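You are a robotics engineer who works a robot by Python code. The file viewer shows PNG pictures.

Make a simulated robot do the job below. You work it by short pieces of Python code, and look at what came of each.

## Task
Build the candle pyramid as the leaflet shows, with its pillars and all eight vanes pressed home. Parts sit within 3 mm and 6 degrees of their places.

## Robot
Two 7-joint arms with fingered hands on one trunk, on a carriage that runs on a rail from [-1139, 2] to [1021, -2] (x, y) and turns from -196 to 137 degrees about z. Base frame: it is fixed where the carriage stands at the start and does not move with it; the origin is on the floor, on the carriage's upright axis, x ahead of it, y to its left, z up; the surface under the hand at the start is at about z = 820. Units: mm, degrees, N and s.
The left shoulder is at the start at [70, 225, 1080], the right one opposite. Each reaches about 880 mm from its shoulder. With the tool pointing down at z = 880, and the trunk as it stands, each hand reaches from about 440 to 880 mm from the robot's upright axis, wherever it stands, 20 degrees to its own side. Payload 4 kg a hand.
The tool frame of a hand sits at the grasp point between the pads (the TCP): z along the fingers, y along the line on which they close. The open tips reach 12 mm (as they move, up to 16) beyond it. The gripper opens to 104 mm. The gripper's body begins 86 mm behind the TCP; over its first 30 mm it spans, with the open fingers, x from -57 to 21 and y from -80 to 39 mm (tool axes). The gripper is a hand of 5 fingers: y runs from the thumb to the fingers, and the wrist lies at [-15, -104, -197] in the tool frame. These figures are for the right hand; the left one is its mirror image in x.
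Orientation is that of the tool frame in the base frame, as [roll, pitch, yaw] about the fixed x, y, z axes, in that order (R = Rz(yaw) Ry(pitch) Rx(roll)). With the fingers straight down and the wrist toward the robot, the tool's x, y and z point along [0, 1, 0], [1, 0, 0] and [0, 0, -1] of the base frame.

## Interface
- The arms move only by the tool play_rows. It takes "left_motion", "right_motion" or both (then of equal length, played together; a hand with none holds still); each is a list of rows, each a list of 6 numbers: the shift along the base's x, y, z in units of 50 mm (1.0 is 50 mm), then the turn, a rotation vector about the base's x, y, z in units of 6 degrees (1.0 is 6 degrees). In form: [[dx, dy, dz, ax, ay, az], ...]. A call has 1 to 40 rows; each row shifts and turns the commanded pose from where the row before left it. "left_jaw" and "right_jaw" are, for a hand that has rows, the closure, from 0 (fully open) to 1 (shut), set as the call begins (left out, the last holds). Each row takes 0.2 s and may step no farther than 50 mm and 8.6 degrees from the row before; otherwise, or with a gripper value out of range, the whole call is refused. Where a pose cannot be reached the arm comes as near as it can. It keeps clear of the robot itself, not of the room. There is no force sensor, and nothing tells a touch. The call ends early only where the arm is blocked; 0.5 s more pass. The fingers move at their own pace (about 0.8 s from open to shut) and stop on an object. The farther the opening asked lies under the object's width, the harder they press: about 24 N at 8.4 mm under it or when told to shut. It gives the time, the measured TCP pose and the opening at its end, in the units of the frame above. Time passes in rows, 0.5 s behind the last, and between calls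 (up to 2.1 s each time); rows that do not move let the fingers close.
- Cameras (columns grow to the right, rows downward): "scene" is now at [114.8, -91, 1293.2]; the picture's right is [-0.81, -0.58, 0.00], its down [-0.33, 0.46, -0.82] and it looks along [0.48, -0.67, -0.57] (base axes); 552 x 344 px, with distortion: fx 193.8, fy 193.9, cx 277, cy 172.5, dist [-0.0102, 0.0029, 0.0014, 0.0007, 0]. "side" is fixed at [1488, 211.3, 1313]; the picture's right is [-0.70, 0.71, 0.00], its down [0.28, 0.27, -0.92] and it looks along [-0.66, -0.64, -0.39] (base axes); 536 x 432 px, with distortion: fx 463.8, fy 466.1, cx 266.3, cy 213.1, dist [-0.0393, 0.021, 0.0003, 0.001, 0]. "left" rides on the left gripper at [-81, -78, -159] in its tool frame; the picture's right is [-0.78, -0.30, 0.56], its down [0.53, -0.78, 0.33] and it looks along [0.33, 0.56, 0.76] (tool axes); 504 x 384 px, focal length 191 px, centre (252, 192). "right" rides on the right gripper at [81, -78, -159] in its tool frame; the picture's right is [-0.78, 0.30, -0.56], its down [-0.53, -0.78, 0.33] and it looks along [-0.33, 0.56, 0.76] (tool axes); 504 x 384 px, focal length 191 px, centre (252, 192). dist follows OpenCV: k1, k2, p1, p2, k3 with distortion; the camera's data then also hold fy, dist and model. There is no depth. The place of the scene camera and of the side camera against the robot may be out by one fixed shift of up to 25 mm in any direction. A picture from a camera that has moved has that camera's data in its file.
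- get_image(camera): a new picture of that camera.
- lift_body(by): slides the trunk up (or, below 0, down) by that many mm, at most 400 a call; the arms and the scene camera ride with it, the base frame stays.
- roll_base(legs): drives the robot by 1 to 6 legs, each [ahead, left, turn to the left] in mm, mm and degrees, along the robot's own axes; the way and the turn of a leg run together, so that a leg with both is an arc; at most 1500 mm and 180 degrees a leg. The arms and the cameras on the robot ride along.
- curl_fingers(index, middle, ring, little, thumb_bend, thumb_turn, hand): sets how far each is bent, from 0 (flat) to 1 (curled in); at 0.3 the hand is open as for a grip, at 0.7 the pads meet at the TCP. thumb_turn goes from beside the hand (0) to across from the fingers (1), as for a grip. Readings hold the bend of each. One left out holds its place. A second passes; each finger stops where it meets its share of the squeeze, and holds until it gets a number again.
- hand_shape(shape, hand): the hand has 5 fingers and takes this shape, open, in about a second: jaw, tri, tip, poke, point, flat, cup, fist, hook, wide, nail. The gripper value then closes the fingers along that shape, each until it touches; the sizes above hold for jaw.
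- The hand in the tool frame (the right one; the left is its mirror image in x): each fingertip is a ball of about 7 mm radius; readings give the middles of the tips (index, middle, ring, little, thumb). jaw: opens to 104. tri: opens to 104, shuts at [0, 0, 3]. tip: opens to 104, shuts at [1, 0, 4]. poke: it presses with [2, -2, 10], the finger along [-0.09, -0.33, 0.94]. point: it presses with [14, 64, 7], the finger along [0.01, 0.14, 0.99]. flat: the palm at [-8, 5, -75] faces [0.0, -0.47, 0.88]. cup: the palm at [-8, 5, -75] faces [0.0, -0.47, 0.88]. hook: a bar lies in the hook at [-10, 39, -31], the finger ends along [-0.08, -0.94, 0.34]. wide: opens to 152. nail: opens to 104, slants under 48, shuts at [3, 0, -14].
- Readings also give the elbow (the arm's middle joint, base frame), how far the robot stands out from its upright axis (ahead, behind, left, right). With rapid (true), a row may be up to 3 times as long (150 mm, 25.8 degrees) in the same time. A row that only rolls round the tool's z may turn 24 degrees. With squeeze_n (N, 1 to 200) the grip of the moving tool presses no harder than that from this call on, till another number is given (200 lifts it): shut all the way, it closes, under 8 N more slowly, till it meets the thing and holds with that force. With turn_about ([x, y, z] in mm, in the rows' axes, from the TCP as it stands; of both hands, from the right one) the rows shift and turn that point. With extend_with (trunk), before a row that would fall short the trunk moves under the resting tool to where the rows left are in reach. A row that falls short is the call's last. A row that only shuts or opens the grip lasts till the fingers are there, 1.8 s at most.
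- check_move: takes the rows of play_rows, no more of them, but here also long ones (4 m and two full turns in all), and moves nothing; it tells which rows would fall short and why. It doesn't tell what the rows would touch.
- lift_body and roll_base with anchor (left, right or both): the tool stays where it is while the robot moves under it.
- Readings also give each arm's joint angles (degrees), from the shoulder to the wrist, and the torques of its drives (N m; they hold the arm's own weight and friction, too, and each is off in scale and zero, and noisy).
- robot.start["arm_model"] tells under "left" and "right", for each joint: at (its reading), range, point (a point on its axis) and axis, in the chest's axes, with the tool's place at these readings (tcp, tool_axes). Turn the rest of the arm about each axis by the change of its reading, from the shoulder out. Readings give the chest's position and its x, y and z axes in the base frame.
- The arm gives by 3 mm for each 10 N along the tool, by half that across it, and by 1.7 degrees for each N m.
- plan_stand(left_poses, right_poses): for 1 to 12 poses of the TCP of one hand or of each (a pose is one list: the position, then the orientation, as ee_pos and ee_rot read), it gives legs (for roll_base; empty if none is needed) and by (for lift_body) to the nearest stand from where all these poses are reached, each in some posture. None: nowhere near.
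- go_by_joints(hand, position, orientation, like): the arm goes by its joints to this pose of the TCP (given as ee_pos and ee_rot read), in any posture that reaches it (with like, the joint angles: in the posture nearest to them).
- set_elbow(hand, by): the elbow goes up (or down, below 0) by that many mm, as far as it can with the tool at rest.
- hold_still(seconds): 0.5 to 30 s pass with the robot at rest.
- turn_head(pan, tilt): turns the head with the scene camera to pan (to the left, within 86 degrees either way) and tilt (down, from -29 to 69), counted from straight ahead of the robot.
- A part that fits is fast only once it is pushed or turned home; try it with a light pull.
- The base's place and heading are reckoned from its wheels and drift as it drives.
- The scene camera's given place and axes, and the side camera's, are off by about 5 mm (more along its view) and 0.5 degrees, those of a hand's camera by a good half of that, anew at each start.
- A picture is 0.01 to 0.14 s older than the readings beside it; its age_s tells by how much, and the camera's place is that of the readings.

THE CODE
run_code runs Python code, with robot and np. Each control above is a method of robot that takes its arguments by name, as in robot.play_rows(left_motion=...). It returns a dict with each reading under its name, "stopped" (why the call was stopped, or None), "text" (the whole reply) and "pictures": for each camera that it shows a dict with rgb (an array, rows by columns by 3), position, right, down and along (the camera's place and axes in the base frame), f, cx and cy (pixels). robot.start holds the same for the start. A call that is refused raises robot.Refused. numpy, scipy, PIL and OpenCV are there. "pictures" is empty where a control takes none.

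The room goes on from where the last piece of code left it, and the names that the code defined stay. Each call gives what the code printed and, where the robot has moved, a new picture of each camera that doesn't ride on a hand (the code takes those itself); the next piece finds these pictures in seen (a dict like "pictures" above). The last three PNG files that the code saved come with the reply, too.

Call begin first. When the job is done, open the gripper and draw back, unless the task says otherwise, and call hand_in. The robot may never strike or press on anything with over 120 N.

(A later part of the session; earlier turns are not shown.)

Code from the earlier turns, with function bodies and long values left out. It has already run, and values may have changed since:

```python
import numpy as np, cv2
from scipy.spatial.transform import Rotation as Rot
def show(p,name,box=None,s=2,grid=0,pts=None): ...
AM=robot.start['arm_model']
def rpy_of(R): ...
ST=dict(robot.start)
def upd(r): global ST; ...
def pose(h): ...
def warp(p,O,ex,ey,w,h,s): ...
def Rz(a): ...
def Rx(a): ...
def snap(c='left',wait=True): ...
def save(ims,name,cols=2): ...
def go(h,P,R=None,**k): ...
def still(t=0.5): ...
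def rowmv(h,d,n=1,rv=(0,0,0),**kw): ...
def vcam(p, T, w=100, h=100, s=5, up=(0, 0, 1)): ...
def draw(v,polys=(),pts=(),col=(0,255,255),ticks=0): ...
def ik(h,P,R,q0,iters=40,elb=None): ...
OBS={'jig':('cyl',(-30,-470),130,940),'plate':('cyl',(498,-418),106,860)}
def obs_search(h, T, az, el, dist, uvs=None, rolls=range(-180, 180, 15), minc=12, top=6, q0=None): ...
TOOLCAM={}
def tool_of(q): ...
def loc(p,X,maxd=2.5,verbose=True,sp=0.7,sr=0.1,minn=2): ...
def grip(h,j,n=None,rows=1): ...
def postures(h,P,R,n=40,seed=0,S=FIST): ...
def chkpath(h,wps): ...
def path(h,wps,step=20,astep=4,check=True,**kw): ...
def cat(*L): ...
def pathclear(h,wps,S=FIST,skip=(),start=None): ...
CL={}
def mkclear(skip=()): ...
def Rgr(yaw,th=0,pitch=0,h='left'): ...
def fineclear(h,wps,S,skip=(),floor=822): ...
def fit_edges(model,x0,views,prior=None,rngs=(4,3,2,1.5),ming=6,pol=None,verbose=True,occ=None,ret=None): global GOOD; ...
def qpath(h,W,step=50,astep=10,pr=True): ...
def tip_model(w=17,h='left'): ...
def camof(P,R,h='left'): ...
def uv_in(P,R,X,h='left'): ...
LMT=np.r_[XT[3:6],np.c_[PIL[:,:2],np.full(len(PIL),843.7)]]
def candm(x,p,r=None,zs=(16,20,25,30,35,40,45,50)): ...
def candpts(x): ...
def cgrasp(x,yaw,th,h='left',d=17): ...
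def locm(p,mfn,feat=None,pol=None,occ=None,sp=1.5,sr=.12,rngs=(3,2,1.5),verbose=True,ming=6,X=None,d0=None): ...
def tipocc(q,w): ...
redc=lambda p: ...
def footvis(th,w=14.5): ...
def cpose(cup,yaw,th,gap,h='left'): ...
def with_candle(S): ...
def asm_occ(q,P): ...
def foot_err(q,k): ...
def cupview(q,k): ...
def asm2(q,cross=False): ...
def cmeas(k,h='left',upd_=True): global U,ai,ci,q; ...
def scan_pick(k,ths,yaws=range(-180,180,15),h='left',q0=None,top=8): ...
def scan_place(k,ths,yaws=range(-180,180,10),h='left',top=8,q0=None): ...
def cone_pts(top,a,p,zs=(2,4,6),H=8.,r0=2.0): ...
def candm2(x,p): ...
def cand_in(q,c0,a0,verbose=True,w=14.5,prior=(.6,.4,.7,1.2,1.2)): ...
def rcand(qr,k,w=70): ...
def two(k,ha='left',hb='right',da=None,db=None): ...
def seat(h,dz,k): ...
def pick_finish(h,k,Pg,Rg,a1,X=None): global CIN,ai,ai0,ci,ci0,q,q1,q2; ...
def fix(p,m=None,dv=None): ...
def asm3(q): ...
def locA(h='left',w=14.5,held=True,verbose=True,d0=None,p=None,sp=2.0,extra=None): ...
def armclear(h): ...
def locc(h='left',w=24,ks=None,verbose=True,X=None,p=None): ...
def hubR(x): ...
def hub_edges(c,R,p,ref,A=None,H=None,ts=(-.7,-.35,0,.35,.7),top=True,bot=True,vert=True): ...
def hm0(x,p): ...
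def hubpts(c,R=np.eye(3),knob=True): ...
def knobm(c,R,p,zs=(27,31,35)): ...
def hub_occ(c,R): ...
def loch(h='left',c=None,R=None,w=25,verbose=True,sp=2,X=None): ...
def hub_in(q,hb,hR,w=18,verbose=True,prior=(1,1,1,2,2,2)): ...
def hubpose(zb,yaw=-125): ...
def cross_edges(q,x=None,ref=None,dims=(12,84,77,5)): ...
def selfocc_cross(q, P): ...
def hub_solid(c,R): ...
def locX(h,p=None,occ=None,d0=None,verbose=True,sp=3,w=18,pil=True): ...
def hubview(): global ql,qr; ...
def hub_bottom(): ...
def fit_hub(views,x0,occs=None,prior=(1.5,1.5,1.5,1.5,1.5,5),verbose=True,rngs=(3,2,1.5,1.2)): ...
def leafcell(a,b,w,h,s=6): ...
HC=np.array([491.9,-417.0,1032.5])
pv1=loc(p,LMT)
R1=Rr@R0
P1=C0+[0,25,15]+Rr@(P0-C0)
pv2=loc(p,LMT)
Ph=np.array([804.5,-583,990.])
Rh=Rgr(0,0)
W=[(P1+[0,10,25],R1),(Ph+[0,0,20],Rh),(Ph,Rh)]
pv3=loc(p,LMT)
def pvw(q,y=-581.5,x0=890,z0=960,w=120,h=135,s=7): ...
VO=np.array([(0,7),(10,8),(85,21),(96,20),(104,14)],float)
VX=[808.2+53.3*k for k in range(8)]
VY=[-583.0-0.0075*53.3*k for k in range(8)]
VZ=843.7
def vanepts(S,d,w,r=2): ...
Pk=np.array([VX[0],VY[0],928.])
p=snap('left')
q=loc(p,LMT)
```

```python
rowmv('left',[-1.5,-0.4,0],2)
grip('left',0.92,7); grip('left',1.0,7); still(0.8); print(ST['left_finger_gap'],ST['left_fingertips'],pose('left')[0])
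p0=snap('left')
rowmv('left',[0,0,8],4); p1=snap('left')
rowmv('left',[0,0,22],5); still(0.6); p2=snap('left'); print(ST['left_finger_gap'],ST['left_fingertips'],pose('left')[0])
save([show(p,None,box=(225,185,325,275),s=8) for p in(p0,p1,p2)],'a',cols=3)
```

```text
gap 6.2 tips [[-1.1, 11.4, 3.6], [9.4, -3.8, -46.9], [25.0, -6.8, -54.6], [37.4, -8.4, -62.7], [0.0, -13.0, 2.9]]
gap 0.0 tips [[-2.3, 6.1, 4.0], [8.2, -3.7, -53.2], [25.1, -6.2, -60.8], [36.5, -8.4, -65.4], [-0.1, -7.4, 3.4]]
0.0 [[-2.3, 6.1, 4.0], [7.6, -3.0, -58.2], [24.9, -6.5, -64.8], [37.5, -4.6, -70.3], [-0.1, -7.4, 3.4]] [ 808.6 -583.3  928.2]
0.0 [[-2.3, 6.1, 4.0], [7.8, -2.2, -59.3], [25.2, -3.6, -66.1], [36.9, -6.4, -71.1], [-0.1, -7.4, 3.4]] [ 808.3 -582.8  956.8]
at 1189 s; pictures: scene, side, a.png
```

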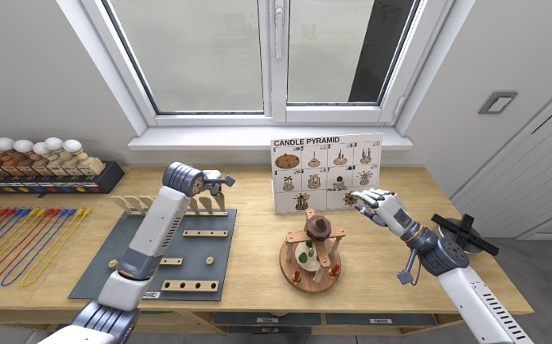

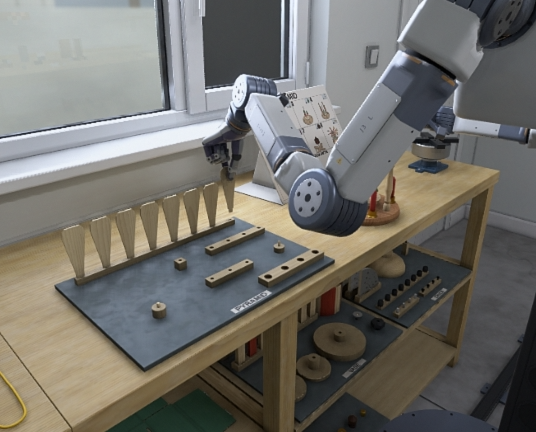

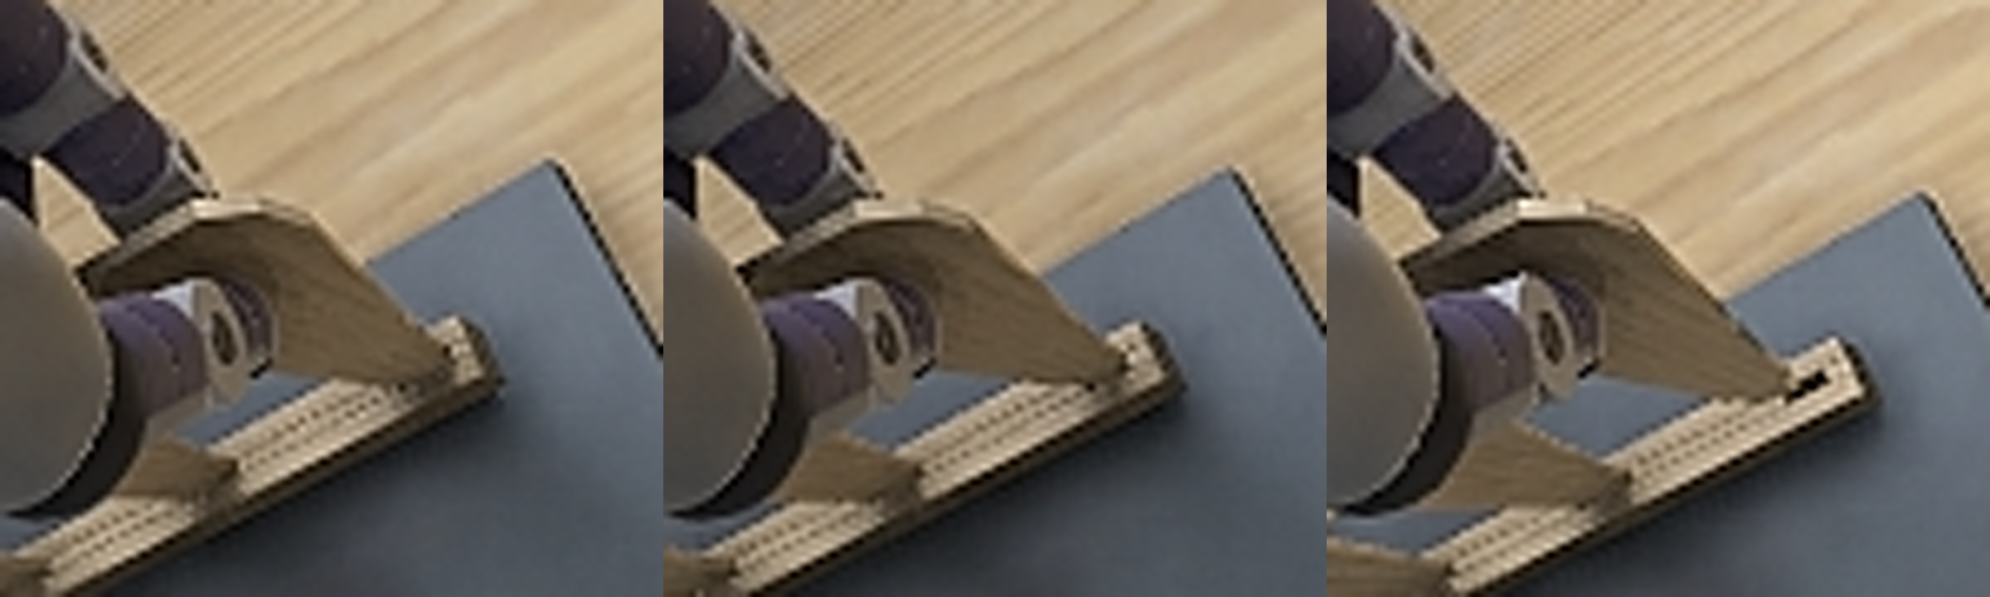

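```python
VT=2.6; TW=5.0; TLN=10.0
def vane_edges(S,R,p,ref,VO_=None,t=None,tenon=False,segs=None,tw=None,tl=None,blade=True):
    # R columns: d (shoulder -> wide end), w, n
    O=VO if VO_ is None else VO_; t=VT if t is None else t; tw=TW if tw is None else tw; tl=TLN if tl is None else tl
    S0,R0=ref; c=(p['position']-S0)@R0; L=[]; E=[]
    if blade:
        for sg in(1,-1):
            for (a,b),ts in zip(zip(O[:-1],O[1:]),[(.3,.7),np.linspace(.05,.95,14),(.3,.7),(.3,.7)]):
                E.append((np.array([a[0],sg*a[1]]),np.array([b[0],sg*b[1]]),sg,ts))
        E.append((np.array([O[-1,0],O[-1,1]]),np.array([O[-1,0],-O[-1,1]]),1,np.linspace(.1,.9,6)))
    if tenon:
        for sg in(1,-1): E.append((np.array([-tl,sg*tw]),np.array([0,sg*tw]),sg,(.3,.5,.7)))
        E.append((np.array([-tl,-tw]),np.array([-tl,tw]),1,(.25,.5,.75)))
    for a,b,sg,ts in E:
        u=(b-a)/np.linalg.norm(b-a); o=np.array([-u[1],u[0]])*sg
        wall=(c[:2]-a)@o>0; z=np.sign(c[2])*t/2*(-1 if wall else 1)
        P=np.array([np.r_[a+(b-a)*k,z] for k in ts]); on=np.r_[0,0,-np.sign(c[2])] if wall else np.r_[o,0]
        L.append((S+P@R.T,S+(P+on)@R.T,S+(P+np.r_[u,0])@R.T))
    return cat(*L)
def vane_poly(S,R,t=None):
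    t=VT if t is None else t
    O=np.r_[[(-TLN,TW),(0,TW)],VO]; O=np.r_[O,O[::-1]*[1,-1],O[:1]]
    return [S+np.c_[O,np.full(len(O),z)]@R.T for z in(t/2,-t/2)]
RV0=np.array([[0,0,-1.],[-1,0,0],[0,1,0]]).T   # vane axes in the tool frame: d=-z, w=-x, n=+y
def vt(x): # x: shoulder position (tool), turn about tool axes
    return np.array(x[:3]),Rot.from_rotvec(np.radians(x[3:6])).as_matrix()@RV0
def vane_w(q,x):
    P,R=tool_of(q); S,Rv=vt(x); return P+R@S,R@Rv
xv=np.array([0,0,84.5,0,0,0.]); q=fix(p2); ref=vane_w(q,xv)
xv=fit_edges(lambda x,p: vane_edges(*vane_w(q,x),p,ref),xv,[q],prior=[3,3,1,2,2,8],rngs=(3,2,1.5),occ=tipocc(q,7.5))
S,Rv=vane_w(q,xv); v=vcam(q,S+Rv[:,0]*70,70,70,12)
save([v['rgb'],draw(v,vane_poly(S,Rv))],'a')
OBS['rotor']=('cyl',(HC[0],HC[1]),138,1050)
PH=-5.2
def slotR(ph,pitch=35): return Rz(ph)@Rx(pitch)
S0=HC+slotR(PH)[:,0]*30
for az,el,di in((55,35,95),(50,45,90),(40,45,100)):
    print(az,el,di); o=obs_search('right',S0,az,el,di,minc=6,top=5,uvs=[(a,b) for a in (50,90,130) for b in (60,130,200,270,330)])
```

```text
fit [ 0.03 -5.03 84.4   2.72  0.47 10.18] sd [0.49 0.65 0.98 0.43 0.34 0.98] ['33/46 med 0.16']
55 35 95
26 P [ 498. -536. 1117.] q [  35.   34.  -67.  129.  143.   78. -155.] (11.0, 'rotor', 7) (50, 330) roll -60 mg 15
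26 P [ 503. -540. 1098.] q [  35.   35.  -66.  128.  149.   75. -152.] (11.0, 'rotor', 7) (90, 330) roll -60 mg 15
25 P [ 474. -526. 1107.] q [  13.   26.  -48.  130.  132.   66. -152.] (10.8, 'tt', 2) (90, 330) roll -45 mg 14
22 P [ 466. -519. 1124.] q [   4.   17.  -40.  130.  124.   59. -161.] (11.0, 'rotor', 7) (50, 330) roll -45 mg 11
21 P [ 447. -505. 1125.] q [ -5. -13. -28. 129. -62. -55. -28.] (11.0, 'rotor', 7) (50, 200) roll -60 mg 10
50 45 90
31 P [ 477. -546. 1094.] q [  37.   35.  -65.  128.  153.   82. -149.] (20.1, 'rotor', 7) (50, 330) roll -60 mg 11
30 P [ 446. -527. 1099.] q [  17.   27.  -49.  129.  135.   78. -150.] (15.6, 'tt', 2) (50, 330) roll -45 mg 15
27 P [ 383. -442. 1117.] q [  2. -16. -30. 123. -84. -86. -27.] (20.1, 'rotor', 7) (50, 60) roll -45 mg 7
27 P [ 455. -533. 1082.] q [  15.   26.  -46.  128.  140.   74. -149.] (11.1, 'tt', 2) (90, 330) roll -45 mg 16
26 P [ 426. -509. 1095.] q [  20.   25.  -52.  130.  134.   91. -156.] (12.0, 'tt', 2) (50, 270) roll -45 mg 14
40 45 100
33 P [ 504. -555. 1113.] q [ 112.   -7. -137.  105.   57.  -91.   20.] (22.5, 'rotor', 0) (90, 60) roll -120 mg 10
27 P [ 434. -508. 1106.] q [  10.   15.  -43.  129.  123.   80. -158.] (13.0, 'tt', 2) (50, 330) roll -45 mg 14
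25 P [ 390. -432. 1109.] q [ -3. -21. -29. 125. -88. -81. -15.] (23.3, 'tt', 2) (50, 130) roll -45 mg 2
24 P [ 383. -397. 1092.] q [ -7. -21. -30. 126. -94. -86.   1.] (22.5, 'tt', 2) (50, 130) roll -30 mg 2
20 P [ 454. -525. 1085.] q [ 114.    1. -136.  110.   62.  -87.   43.] (9.2, 'rotor', 0) (130, 130) roll -105 mg 11
at 1189 s; pictures: a.png
```

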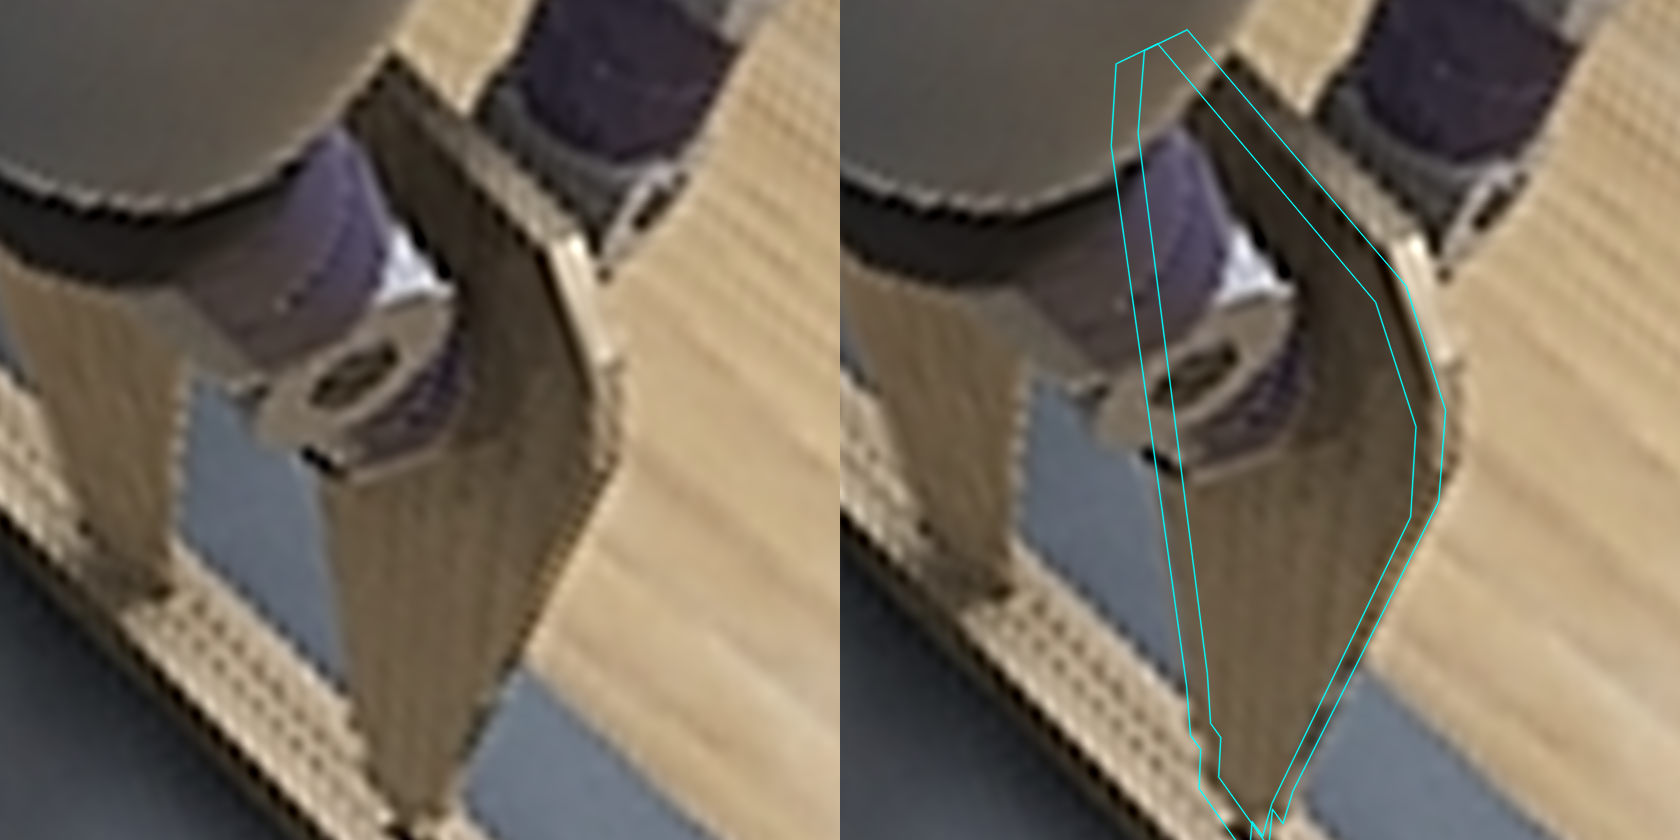

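```python
for ph in(17,39.8):
  S0=HC+slotR(ph)[:,0]*30
  for az,el,di in((ph+55,30,110),(ph+50,35,100)):
    print(ph,az,el,di); o=obs_search('right',S0,az,el,di,minc=6,top=6,uvs=[(a,b) for a in (50,90,130) for b in (60,130,200,270,330)])
```

```text
17 72 30 110
29 P [ 625. -497. 1072.] q [ 19.  12. -45. 127.   6. -69. -58.] (11.2, 'rotor', 0) (50, 330) roll -105 mg 17
27 P [ 548. -512. 1081.] q [ 16.   6. -46. 126. -24. -84. -59.] (9.0, 'rotor', 0) (130, 200) roll -105 mg 18
26 P [ 516. -502. 1140.] q [ -1.  -9. -38. 129. -50. -62. -69.] (11.5, 'rotor', 7) (90, 130) roll -90 mg 14
24 P [ 637. -490. 1114.] q [  -5.  -10.  -46.  121.  -43.  -55. -118.] (11.5, 'rotor', 7) (50, 60) roll -135 mg 13
22 P [ 544. -510. 1115.] q [  43.   42.  -77.  133.  149.   63. -148.] (11.5, 'rotor', 7) (90, 330) roll -60 mg 11
22 P [ 480. -495. 1125.] q [ -10.   14.  -28.  134.  124.   32. -150.] (11.5, 'tt', 2) (90, 330) roll -30 mg 10
17 67 35 100
32 P [ 554. -524. 1127.] q [  7.  -5. -41. 124. -40. -69. -77.] (13.9, 'rotor', 7) (50, 130) roll -105 mg 18
31 P [ 587. -524. 1087.] q [  9.   4. -32. 127.   1. -63. -57.] (13.7, 'rotor', 11) (50, 330) roll -90 mg 17
29 P [ 585. -523. 1067.] q [ 12.   7. -33. 125.   4. -67. -51.] (10.4, 'rotor', 11) (90, 330) roll -90 mg 19
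28 P [ 569. -527. 1100.] q [  69.   18.  -97.  120.    0. -101.  -24.] (13.9, 'rotor', 7) (90, 130) roll -120 mg 14
28 P [ 568. -527. 1101.] q [ 16.   5. -44. 125. -22. -76. -63.] (9.0, 'rotor', 12) (50, 200) roll -105 mg 19
25 P [ 523. -523. 1120.] q [  39.   40.  -72.  132.  148.   68. -151.] (13.9, 'rotor', 7) (50, 330) roll -60 mg 12
39.8 94.8 30 110
25 P [ 605. -471. 1076.] q [ 14.  26. -37. 130.  33. -49. -50.] (11.5, 'rotor', 7) (130, 330) roll -75 mg 14
24 P [ 625. -457. 1078.] q [ 20.  27. -44. 131.  31. -53. -58.] (11.5, 'rotor', 7) (90, 330) roll -90 mg 13
24 P [ 645. -439. 1072.] q [ 23.  25. -49. 132.  31. -60. -69.] (11.2, 'rotor', 0) (50, 330) roll -105 mg 12
23 P [ 589. -478. 1107.] q [  -8.   -9.  -37.  132.  -22.  -61. -118.] (11.5, 'rotor', 7) (130, 130) roll -120 mg 12
23 P [ 641. -441. 1117.] q [ -20.  -11.  -38.  132.  -13.  -45. -156.] (11.5, 'rotor', 7) (90, 60) roll -135 mg 12
23 P [ 511. -494. 1125.] q [   4.   42.  -39.  133.  128.   26. -124.] (11.5, 'tt', 2) (90, 330) roll -30 mg 11
39.8 89.8 35 100
29 P [ 587. -493. 1128.] q [  -6.   -8.  -40.  128.  -37.  -55. -115.] (13.9, 'rotor', 7) (130, 60) roll -120 mg 15
28 P [ 597. -493. 1087.] q [  8.  14. -27. 130.  30. -54. -60.] (13.9, 'rotor', 7) (90, 330) roll -75 mg 14
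28 P [ 621. -479. 1087.] q [ 19.  23. -41. 130.  28. -54. -57.] (13.9, 'rotor', 7) (50, 330) roll -90 mg 14
28 P [ 607. -483. 1129.] q [  -8.   -9.  -39.  130.  -27.  -52. -123.] (13.9, 'rotor', 7) (90, 60) roll -120 mg 14
28 P [ 605. -488. 1100.] q [   1.   -3.  -40.  130.  -17.  -67. -109.] (13.9, 'rotor', 7) (90, 130) roll -120 mg 14
27 P [ 594. -494. 1079.] q [ 15.  17. -37. 131.  16. -63. -59.] (13.9, 'rotor', 7) (90, 270) roll -90 mg 13
at 1189 s; pictures: none, as the robot has not moved
```

```python
import copy
def with_chest(dz,f):
    global ST
    old=ST; ST=dict(ST); ST['chest position']=list(np.array(old['chest position'])+[0,0,dz])
    try: return f()
    finally: ST=old
S0=HC+slotR(-5.2)[:,0]*30
for az,el,di in((50,31,110),(47,36,100)):
    print(az,el,di); o=with_chest(90,lambda: obs_search('right',S0,az,el,di,minc=6,top=8,uvs=[(a,b) for a in (50,90,130) for b in (60,130,200,270,330)]))
print(with_chest(90,lambda:postures('left',np.array([VX[7],VY[7],928.]),Rh,n=15) and None))
```

```text
50 31 110
33 P [ 562. -539. 1117.] q [ 21.   6. -61. 104. -46. -83. -53.] (13.2, 'rotor', 7) (50, 130) roll -120 mg 29
33 P [ 425. -456. 1127.] q [ -19.   -3.  -30.  118.   77.   53. -130.] (13.2, 'rotor', 7) (50, 270) roll -30 mg 20
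33 P [ 443. -474. 1138.] q [ -18.    0.  -29.  117.   73.   46. -120.] (13.2, 'rotor', 7) (50, 330) roll -30 mg 23
33 P [ 476. -507. 1122.] q [ -15.   -0.  -27.  119.  100.   33. -149.] (13.2, 'rotor', 7) (90, 330) roll -45 mg 23
31 P [ 570. -542. 1089.] q [ 39.  15. -76. 106. -21. -88. -30.] (11.1, 'rotor', 0) (50, 200) roll -120 mg 27
31 P [ 504. -524. 1114.] q [  12.   24.  -54.  119.  126.   63. -154.] (13.2, 'rotor', 7) (90, 330) roll -60 mg 18
30 P [ 531. -533. 1118.] q [  38.   30.  -81.  118.  141.   78. -155.] (13.2, 'rotor', 7) (50, 330) roll -75 mg 17
30 P [ 532. -535. 1098.] q [  39.   31.  -80.  117.  147.   75. -152.] (13.2, 'rotor', 7) (90, 330) roll -75 mg 17
47 36 100
35 P [ 455. -508. 1125.] q [ -14.   -1.  -27.  118.   98.   39. -149.] (15.3, 'rotor', 7) (50, 330) roll -45 mg 22
35 P [ 489. -534. 1099.] q [  12.   25.  -52.  118.  131.   65. -153.] (15.3, 'rotor', 7) (90, 330) roll -60 mg 19
35 P [ 488. -534. 1091.] q [ -4.  -4. -28. 116. -46. -52. -21.] (15.3, 'rotor', 7) (90, 270) roll -75 mg 19
34 P [ 514. -544. 1105.] q [  38.   31.  -78.  117.  146.   77. -152.] (15.3, 'rotor', 7) (50, 330) roll -75 mg 18
32 P [ 484. -529. 1118.] q [  10.   23.  -51.  118.  124.   65. -156.] (15.3, 'rotor', 7) (50, 330) roll -60 mg 16
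30 P [ 495. -537. 1077.] q [  20.   30.  -60.  116.  140.   67. -144.] (10.0, 'tt', 2) (130, 330) roll -60 mg 24
30 P [ 412. -462. 1113.] q [ -16.   -2.  -29.  118.   85.   57. -134.] (9.6, 'tt', 2) (50, 270) roll -30 mg 21
30 P [ 437. -492. 1126.] q [-10.  -9. -29. 118. -78. -56.  -4.] (15.3, 'rotor', 7) (50, 200) roll -60 mg 14
mg 43 [ 31.  30.  26.  45.  35. -58. -47.] elbow [ 996. -234. 1170.] (-11.6, 'vanes', 0)
mg 42 [ 39.  55. -51.  44.  95. -33. -31.] elbow [1090. -208. 1256.] (-11.6, 'vanes', 0)
mg 40 [ 46.  17.  69.  44.  -3. -63. -69.] elbow [ 938. -304. 1193.] (-11.6, 'vanes', 0)
mg 3 [  77.   52. -143.   44. -161.  -18.  -78.] elbow [1082. -278. 1345.] (-11.6, 'vanes', 0)
None
at 1189 s; pictures: none, as the robot has not moved
```

```python
upd(robot.lift_body(by=90)); print(ST['chest position'],pose('left')[0],pose('right')[0],ST['left_fingertips'])
def tool_for(x,S,Rs):
    s,Rv=vt(x); R=Rs@Rv.T; return S-R@s,R
xv0=np.array([0,0,84.5,0,0,0.])
Rs=slotR(PH); Pw,Rw=tool_for(xv0,HC+Rs[:,0]*(30+TLN+35),Rs); print(Pw)
P0,R0=pose('left')
Rm=Rot.from_rotvec(0.5*Rot.from_matrix(Rw@R0.T).as_rotvec()).as_matrix()@R0
W=[(np.array([790,-530,1080.]),R0),(np.array([730,-460,1080.]),Rm),(Pw+[10,0,15],Rw),(Pw,Rw)]
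print(pathclear('left',W,skip=('rotor',)),chkpath('left',W)[:300]); qpath('left',W)
```

```text
[594.7, -2.3, 1409.5] [ 809.2 -583.9 1046. ] [ 369.9 -506.2 1119.1] [[-2.3, 6.1, 4.0], [7.8, -2.2, -59.3], [25.2, -3.6, -66.1], [36.9, -6.4, -71.1], [-0.8, -6.8, 2.9]]
[ 650.74 -431.46 1032.5 ]
(21.3, 'hub', 6, array([ 651., -431., 1032.])) every row is in reach
left fingertips at the last pose, as now bent (base frame): [[645.0, -433.0, 1040.0], [707.0, -442.0, 1028.0], [713.0, -455.0, 1016.0], [717.0, -464.0, 1008.0], [647.0, -426.0, 1029.0]]
[ 800. -557. 1063.] [ 19.  20. -18. 111.  13. -86.  23.]
[ 790. -530. 1080.] [ 17.  20. -18. 117.  12. -91.  24.]
[ 780. -518. 1080.] [ 12.  22. -14. 121.  19. -84.  23.]
[ 770. -507. 1080.] [  6.  23. -10. 122.  27. -75.  20.]
[ 760. -495. 1080.] [  1.  24.  -6. 123.  36. -67.  15.]
[ 750. -483. 1080.] [ -4.  25.  -4. 122.  47. -58.   9.]
[ 740. -472. 1080.] [ -7.  26.  -3. 120.  60. -50.  -0.]
[ 730. -460. 1080.] [-10.  28.  -3. 117.  76. -43. -13.]
[ 718. -455. 1075.] [-10.  26.  -4. 111.  93. -42. -30.]
[ 707. -450. 1069.] [-10.  22.  -3. 105. 107. -48. -45.]
[ 695. -446. 1064.] [ -8.  18.  -3.  97. 116. -56. -55.]
[ 684. -441. 1058.] [ -5.  14.  -2.  89. 123. -65. -63.]
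[ 672. -436. 1053.] [ -2.  10.  -3.  80. 128. -74. -69.]
[ 661. -431. 1048.] [  2.   7.  -4.  70. 132. -84. -74.]
[ 651. -431. 1032.] [  3.   6.  -5.  66. 132. -85. -77.]
at 1190 s; pictures: scene, side
```

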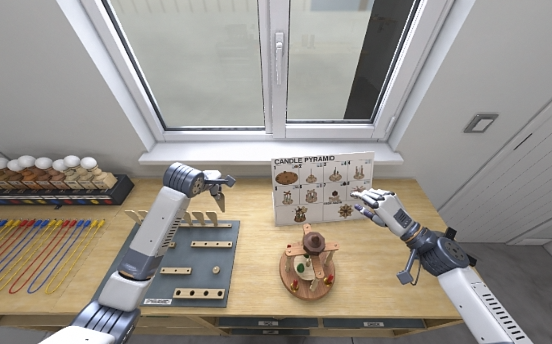

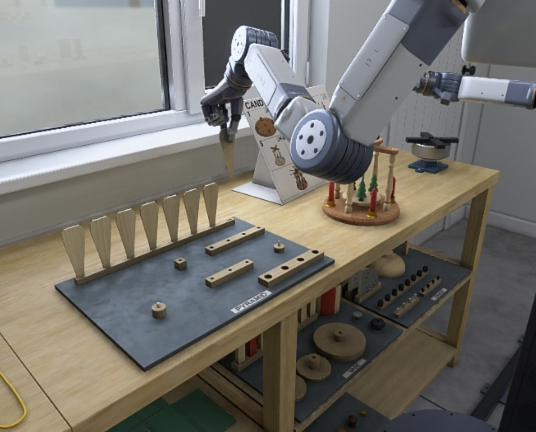

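```python
path('left',W,step=25,astep=6); still(0.6); print(ST['chest position'],armclear('left'))
p=snap('left'); q=fix(p); S,Rv=vane_w(q,xv0); v=vcam(q,S,110,110,8)
save([show(p,None,s=1.8),v['rgb']],'a')
S0=HC+slotR(-5.2)[:,0]*30
o=obs_search('right',S0,50,31,110,minc=6,top=8,uvs=[(a,b) for a in (70,100) for b in (270,300,330)],rolls=range(-75,-25,5))
```

```text
left at [ 649.3 -430.9 1034.1] err [-1.44  0.56  1.6 ] q [3.7, 7.3, -6.6, 65.6, 133.3, -83.7, -77.4] elbow [860.7, -107.6, 1075.0] tips [[-0.9, 5.9, 3.4], [7.8, -2.2, -59.3], [0.4, -7.0, 3.4]]
[594.7, -2.0, 1409.7] (59.6, 'hub', 0)
33 P [ 489. -515. 1124.] q [  23.   29.  -69.  120.  126.   80. -151.] (13.2, 'rotor', 7) (70, 300) roll -60 mg 21
33 P [ 521. -531. 1114.] q [  35.   31.  -78.  119.  139.   77. -151.] (13.2, 'rotor', 7) (70, 330) roll -70 mg 21
33 P [ 512. -526. 1119.] q [  29.   31.  -73.  119.  133.   76. -149.] (13.2, 'rotor', 7) (70, 330) roll -65 mg 23
33 P [ 500. -523. 1105.] q [  30.   30.  -73.  119.  137.   81. -149.] (13.2, 'rotor', 7) (100, 300) roll -65 mg 23
33 P [ 514. -529. 1104.] q [  32.   32.  -76.  118.  138.   76. -145.] (13.2, 'rotor', 7) (100, 330) roll -65 mg 26
33 P [ 523. -533. 1099.] q [  38.   32.  -80.  118.  144.   76. -147.] (13.2, 'rotor', 7) (100, 330) roll -70 mg 20
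32 P [ 487. -515. 1115.] q [  -5.   12.  -37.  119.  113.   47. -152.] (12.6, 'tt', 2) (100, 330) roll -50 mg 20
32 P [ 491. -518. 1108.] q [  25.   30.  -69.  119.  132.   79. -147.] (12.3, 'tt', 2) (100, 300) roll -60 mg 25
at 1196 s; pictures: scene, side, a.png
```

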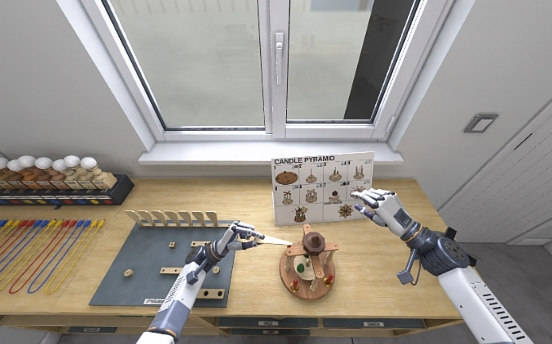

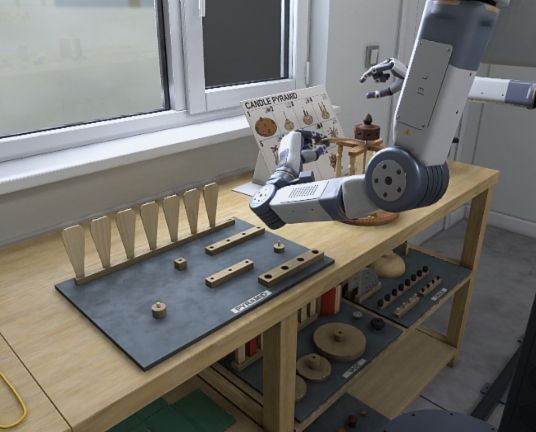

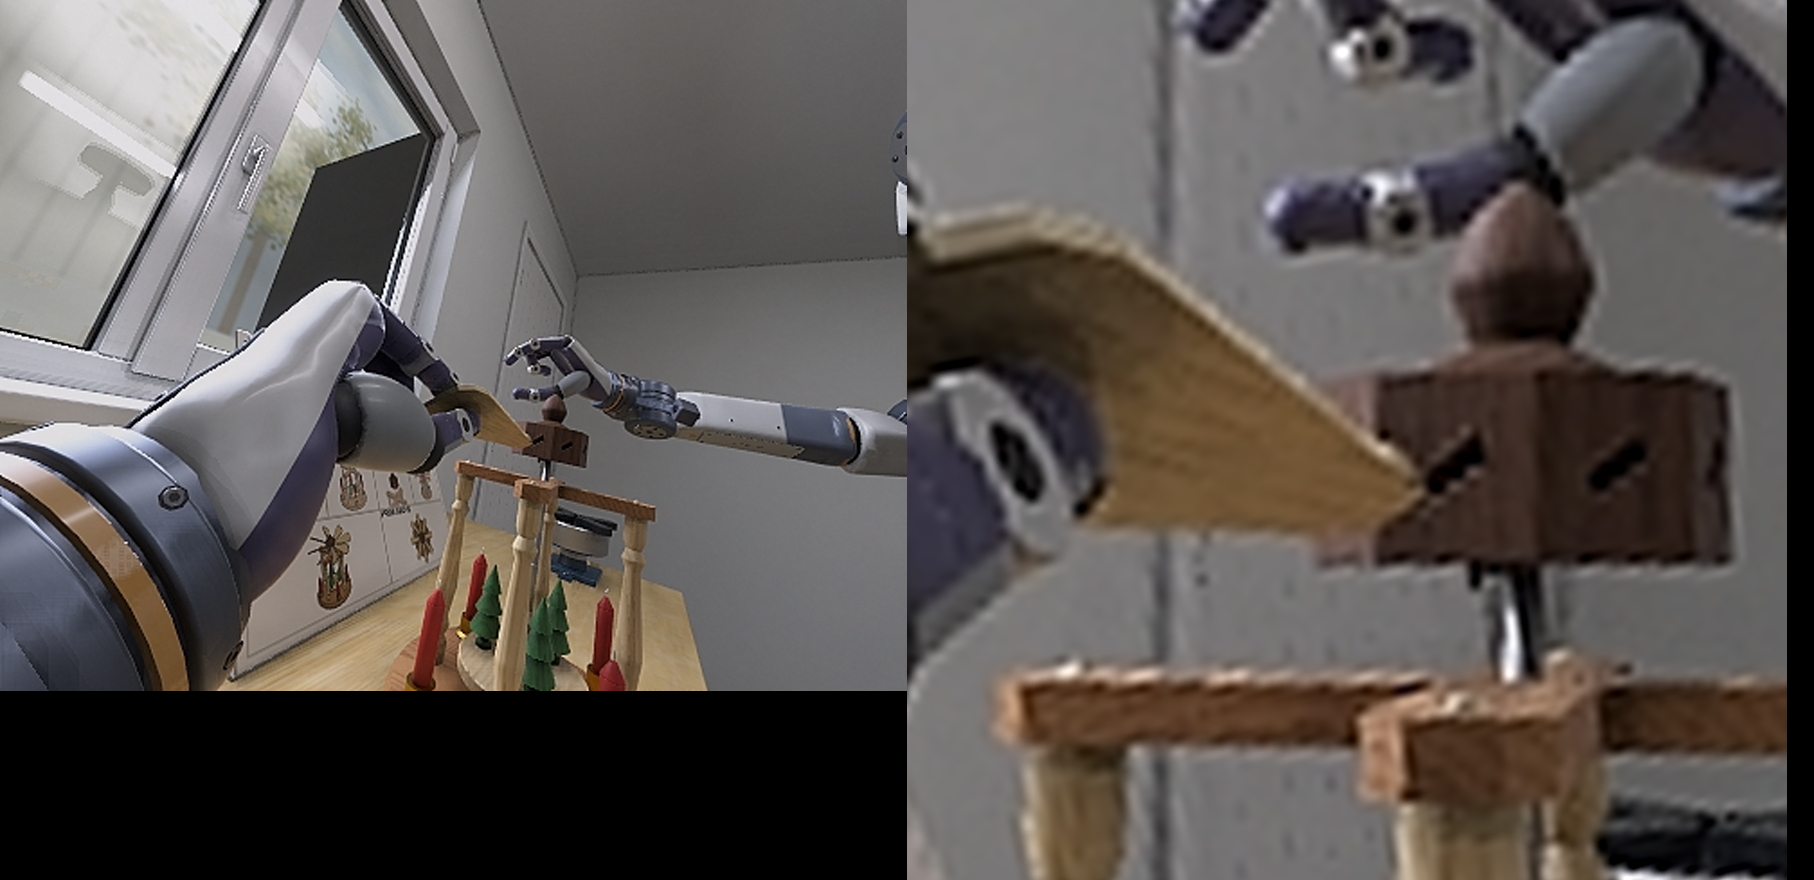

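```python
oo=o[6]; Po,Ro=oo[1],oo[2]; print(Po,camof(Po,Ro,'right'),rpy_of(Ro))
P0,R0=pose('right')
def slerp(Ra,Rb,t): return Rot.from_rotvec(t*Rot.from_matrix(Rb@Ra.T).as_rotvec()).as_matrix()@Ra
W=[(P0+[0,0,50],R0),(Po+[0,0,55],Ro),(Po+[0,0,15],Ro)]
print(pathclear('right',W),chkpath('right',W)[:400]); qpath('right',W)
```

```text
[ 487.22 -515.4  1115.13] [ 583.05 -348.4  1090.09] [126.41  38.69  -4.08]
(27.0, 'tt', 2, array([ 487., -515., 1130.])) every row is in reach
right fingertips at the last pose, as now bent (base frame): [[496.0, -534.0, 1143.0], [499.0, -476.0, 1156.0], [489.0, -467.0, 1167.0], [482.0, -460.0, 1176.0], [475.0, -503.0, 1114.0]]
[ 369. -506. 1170.] [ -14.   41.    2.  114.  140.  -27. -107.]
[ 389. -507. 1170.] [ -15.   44.   -5.  122.  133.  -10. -107.]
[ 409. -509. 1170.] [  -9.   51.  -19.  127.  130.   13. -108.]
[ 428. -511. 1170.] [   2.   53.  -36.  131.  133.   33. -118.]
[ 448. -512. 1170.] [   8.   45.  -45.  132.  135.   48. -132.]
[ 468. -514. 1170.] [  11.   35.  -50.  131.  132.   60. -143.]
[ 487. -515. 1170.] [  13.   25.  -54.  126.  125.   70. -151.]
[ 487. -515. 1130.] [  10.   26.  -55.  121.  120.   67. -144.]
at 1196 s; pictures: scene, side
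```

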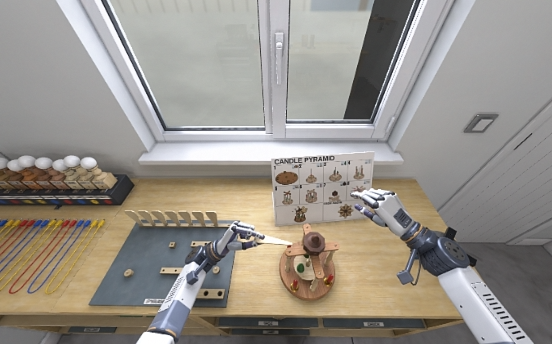

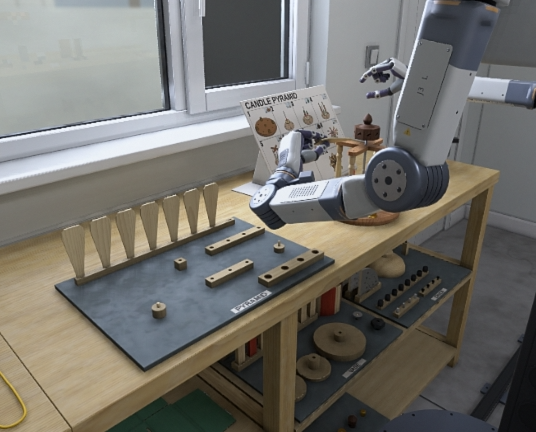

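```python
c=fineclear('right',W+[(Po,Ro)],tip_model(23,'right')); print(c)
if c[0][0]>8:
    path('right',W,step=25,astep=6); still(0.6)
    pr=snap('right'); qR=fix(pr); v=vcam(qR,S0+[20,0,0],110,90,9)
    save([show(pr,None,s=1.9),v['rgb']],'a')
```

```text
((35.7, 'hub', [6.0, -36.0, -57.0]), [487.0, -515.0, 1115.0])
right at [ 488.7 -516.8 1129.9] err [ 1.48 -1.4  -0.23] q [8.8, 24.2, -52.7, 120.5, 118.9, 64.4, -145.2] elbow [246.6, -131.7, 1100.2] tips [[0.7, 23.2, 4.0], [-9.1, -4.5, -48.2], [-0.5, -24.2, 3.4]]
at 1200 s; pictures: scene, side, a.png
```

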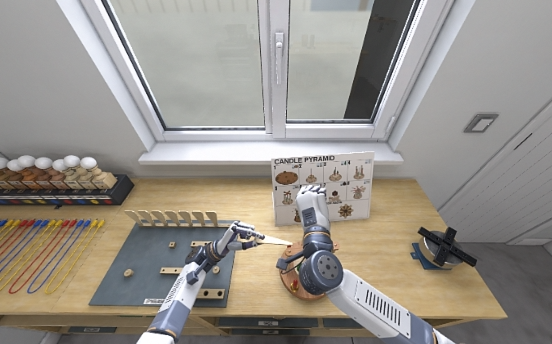

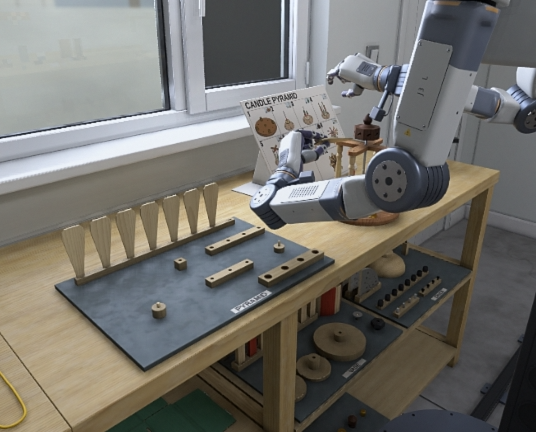

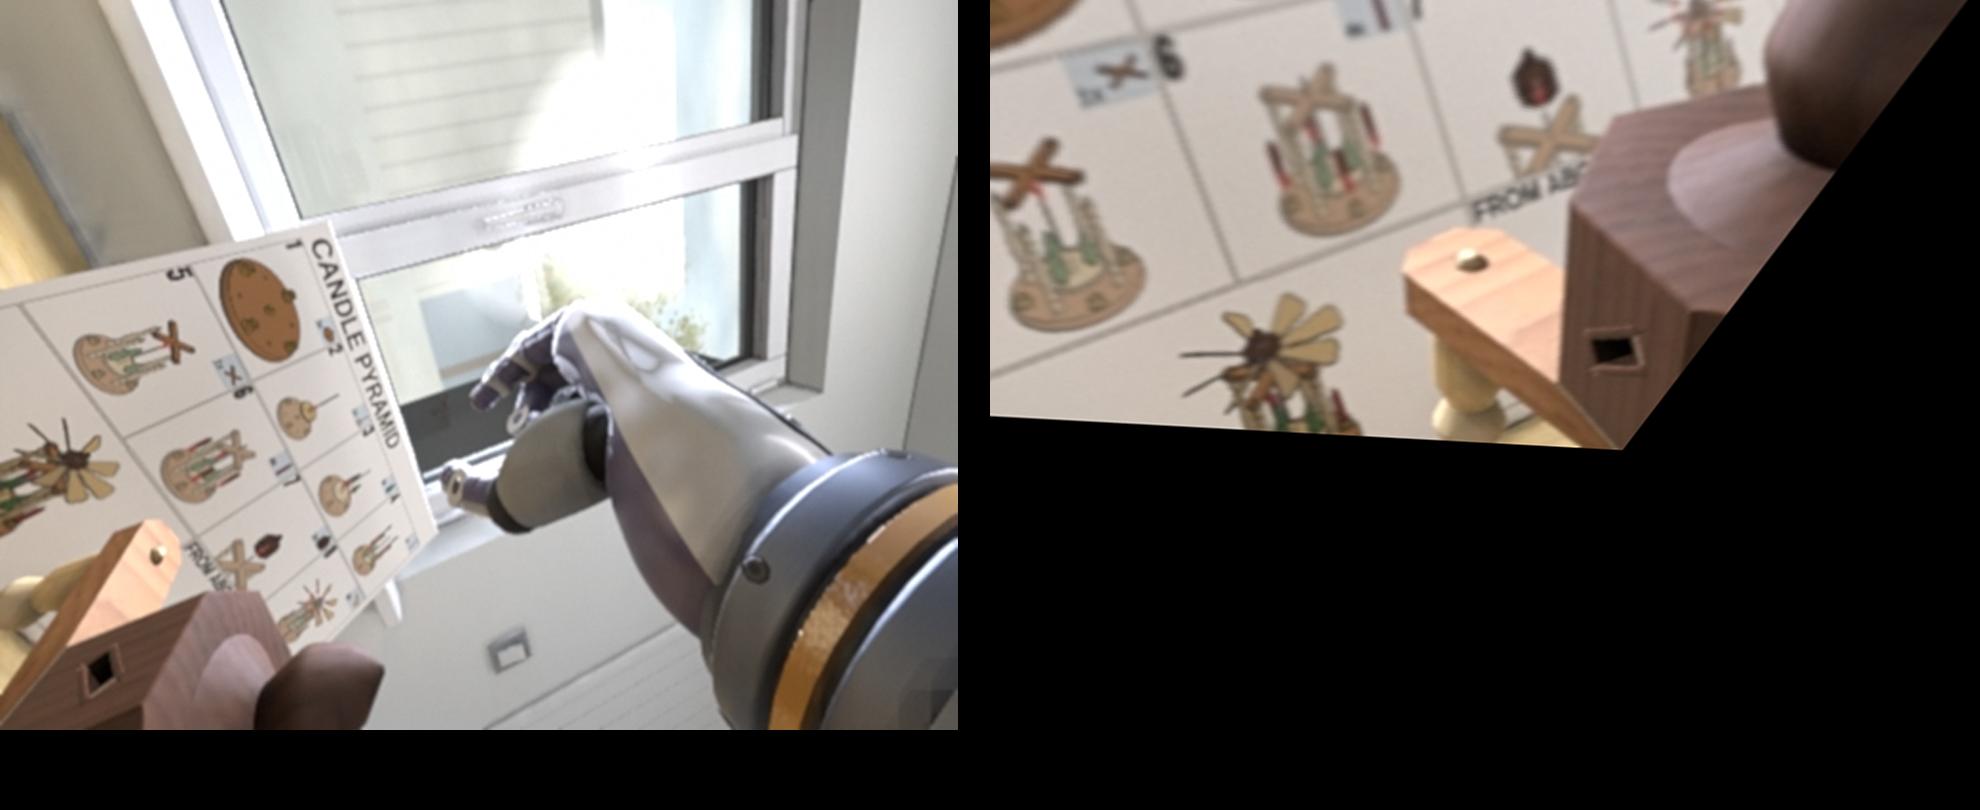

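```python
def rotor_pts(ph,ks=range(8),c=None):
    c=HC if c is None else c; L=[]
    for k in ks:
        Rs=slotR(ph+45*k); L+=vanepts(c+Rs[:,0]*30,Rs[:,0],Rs[:,1])
    return L
def hand_pts(h,P,R,w):
    S=tip_model(w,h); return np.c_[P+S[:,:3]@R.T,S[:,3]]
Rs=slotR(PH); Pl_,Rl_=tool_for(xv0,HC+Rs[:,0]*30,Rs)
CL['rotor']=rotor_pts(PH); CL['lefth']=np.r_[hand_pts('left',Pl_,Rl_,7),hand_pts('left',Pl_+Rs[:,0]*40,Rl_,7)]
CL.pop('vane1',None)
f=mkclear(); SR=tip_model(12,'right'); tC,RC=TOOLCAM['right']; qc=np.array(ST['right_joint angles']); rng=np.array(AM['right']['range'])
rs=np.random.RandomState(0); out=[]
for it in range(1500):
    g=rs.uniform(22,40); di=rs.uniform(95,120); C=S0+di*(Rs[:,1]*np.cos(np.radians(g))+Rs[:,0]*np.sin(np.radians(g)))+Rs[:,2]*rs.uniform(-3,8)
    R=Rot.from_rotvec(np.radians(rs.uniform(-35,35,3))).as_matrix()@Ro; P=C-R@tC
    uv=uv_in(P,R,[S0,S0+Rs[:,0]*45,HC+[0,0,14],S0+[0,0,-14]],'right')
    if not((uv[:,0]>15)&(uv[:,0]<225)&(uv[:,1]>15)&(uv[:,1]<370)).all(): continue
    c=f(SR,P,R)
    if c[0]<10: continue
    q,pts=ik('right',P,R,qc,25)
    if q is None: continue
    mg=np.minimum(q-rng[:,0],rng[:,1]-q).min()
    out.append((min(c[0],22)+min(mg,22)*.5,P,R,q,c,uv.round(),g,di,mg))
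out.sort(key=lambda o:-o[0]); print(len(out))
for o in out[:10]: print('%.0f'%o[0],o[1].round(),o[3].round(),o[4],o[5][:2].tolist(),'g %.0f d %.0f mg %.0f'%o[6:])
```

```text
143
33 [ 472. -500. 1117.] [   3.   22.  -51.  118.  105.   68. -131.] (28.3, 'rotor', [81.0, -78.0, -159.0]) [[113.0, 341.0], [24.0, 266.0]] g 34 d 116 mg 26
33 [ 429. -441. 1096.] [   1.   10.  -50.  117.  104.   93. -150.] (24.5, 'hub', [6.0, -32.0, -57.0]) [[123.0, 218.0], [44.0, 144.0]] g 39 d 119 mg 22
33 [ 430. -451. 1100.] [  -1.   14.  -49.  119.  103.   86. -141.] (24.9, 'hub', [6.0, -32.0, -57.0]) [[112.0, 238.0], [18.0, 164.0]] g 34 d 119 mg 25
33 [ 467. -494. 1112.] [   4.   22.  -52.  120.  113.   71. -143.] (25.8, 'rotor', [81.0, -78.0, -159.0]) [[105.0, 291.0], [38.0, 205.0]] g 29 d 118 mg 24
33 [ 479. -500. 1123.] [   4.   21.  -53.  116.  103.   69. -135.] (24.9, 'rotor', [81.0, -78.0, -159.0]) [[110.0, 346.0], [31.0, 263.0]] g 37 d 115 mg 28
33 [ 459. -481. 1122.] [   4.   18.  -53.  119.  106.   78. -147.] (27.9, 'rotor', [81.0, -78.0, -159.0]) [[94.0, 283.0], [21.0, 200.0]] g 35 d 119 mg 25
32 [ 482. -520. 1089.] [   8.   22.  -52.  116.  120.   66. -143.] (20.8, 'rotor', [81.0, -78.0, -159.0]) [[145.0, 326.0], [85.0, 229.0]] g 37 d 102 mg 28
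32 [ 466. -493. 1113.] [   5.   20.  -53.  118.  111.   74. -147.] (20.6, 'rotor', [81.0, -78.0, -159.0]) [[108.0, 284.0], [49.0, 192.0]] g 34 d 112 mg 25
32 [ 483. -513. 1094.] [   5.   26.  -51.  118.  116.   60. -128.] (20.5, 'rotor', [81.0, -78.0, -159.0]) [[145.0, 324.0], [73.0, 242.0]] g 27 d 110 mg 26
31 [ 413. -435. 1079.] [  -2.   14.  -47.  121.  111.   90. -146.] (20.1, 'rotor', [0.0, -13.0, 2.0]) [[122.0, 187.0], [29.0, 98.0]] g 27 d 118 mg 23
at 1200 s; pictures: none, as the robot has not moved
```

```python
Po,Ro=out[7][1],out[7][2]; print(fineclear('right',[(Po,Ro)],SR))
grip('right',0.85)
go('right',Po,Ro,step=12,astep=3); rowmv('left',-Rs[:,0]*20,4); still(0.6)
pr=snap('right'); qR=fix(pr); v=vcam(qR,S0+[15,0,0],80,60,12); pl=snap('left')
save([show(pr,None,s=1.9),v['rgb']],'a')
```

```text
((20.6, 'rotor', [81.0, -78.0, -159.0]), [466.0, -493.0, 1113.0])
gap 13.6 tips [[1.9, 14.4, 3.4], [-8.9, -4.0, -46.9], [-24.4, -6.6, -56.6], [-37.0, -8.8, -62.5], [-0.1, -16.0, 2.9]]
right at [ 465.5 -494.6 1111.9] err [-0.13 -1.19 -0.79] ang 0.3 gap 14.1 q [5.3, 19.9, -52.8, 118.1, 111.1, 73.9, -147.0]
at 1204 s; pictures: scene, side, a.png
```

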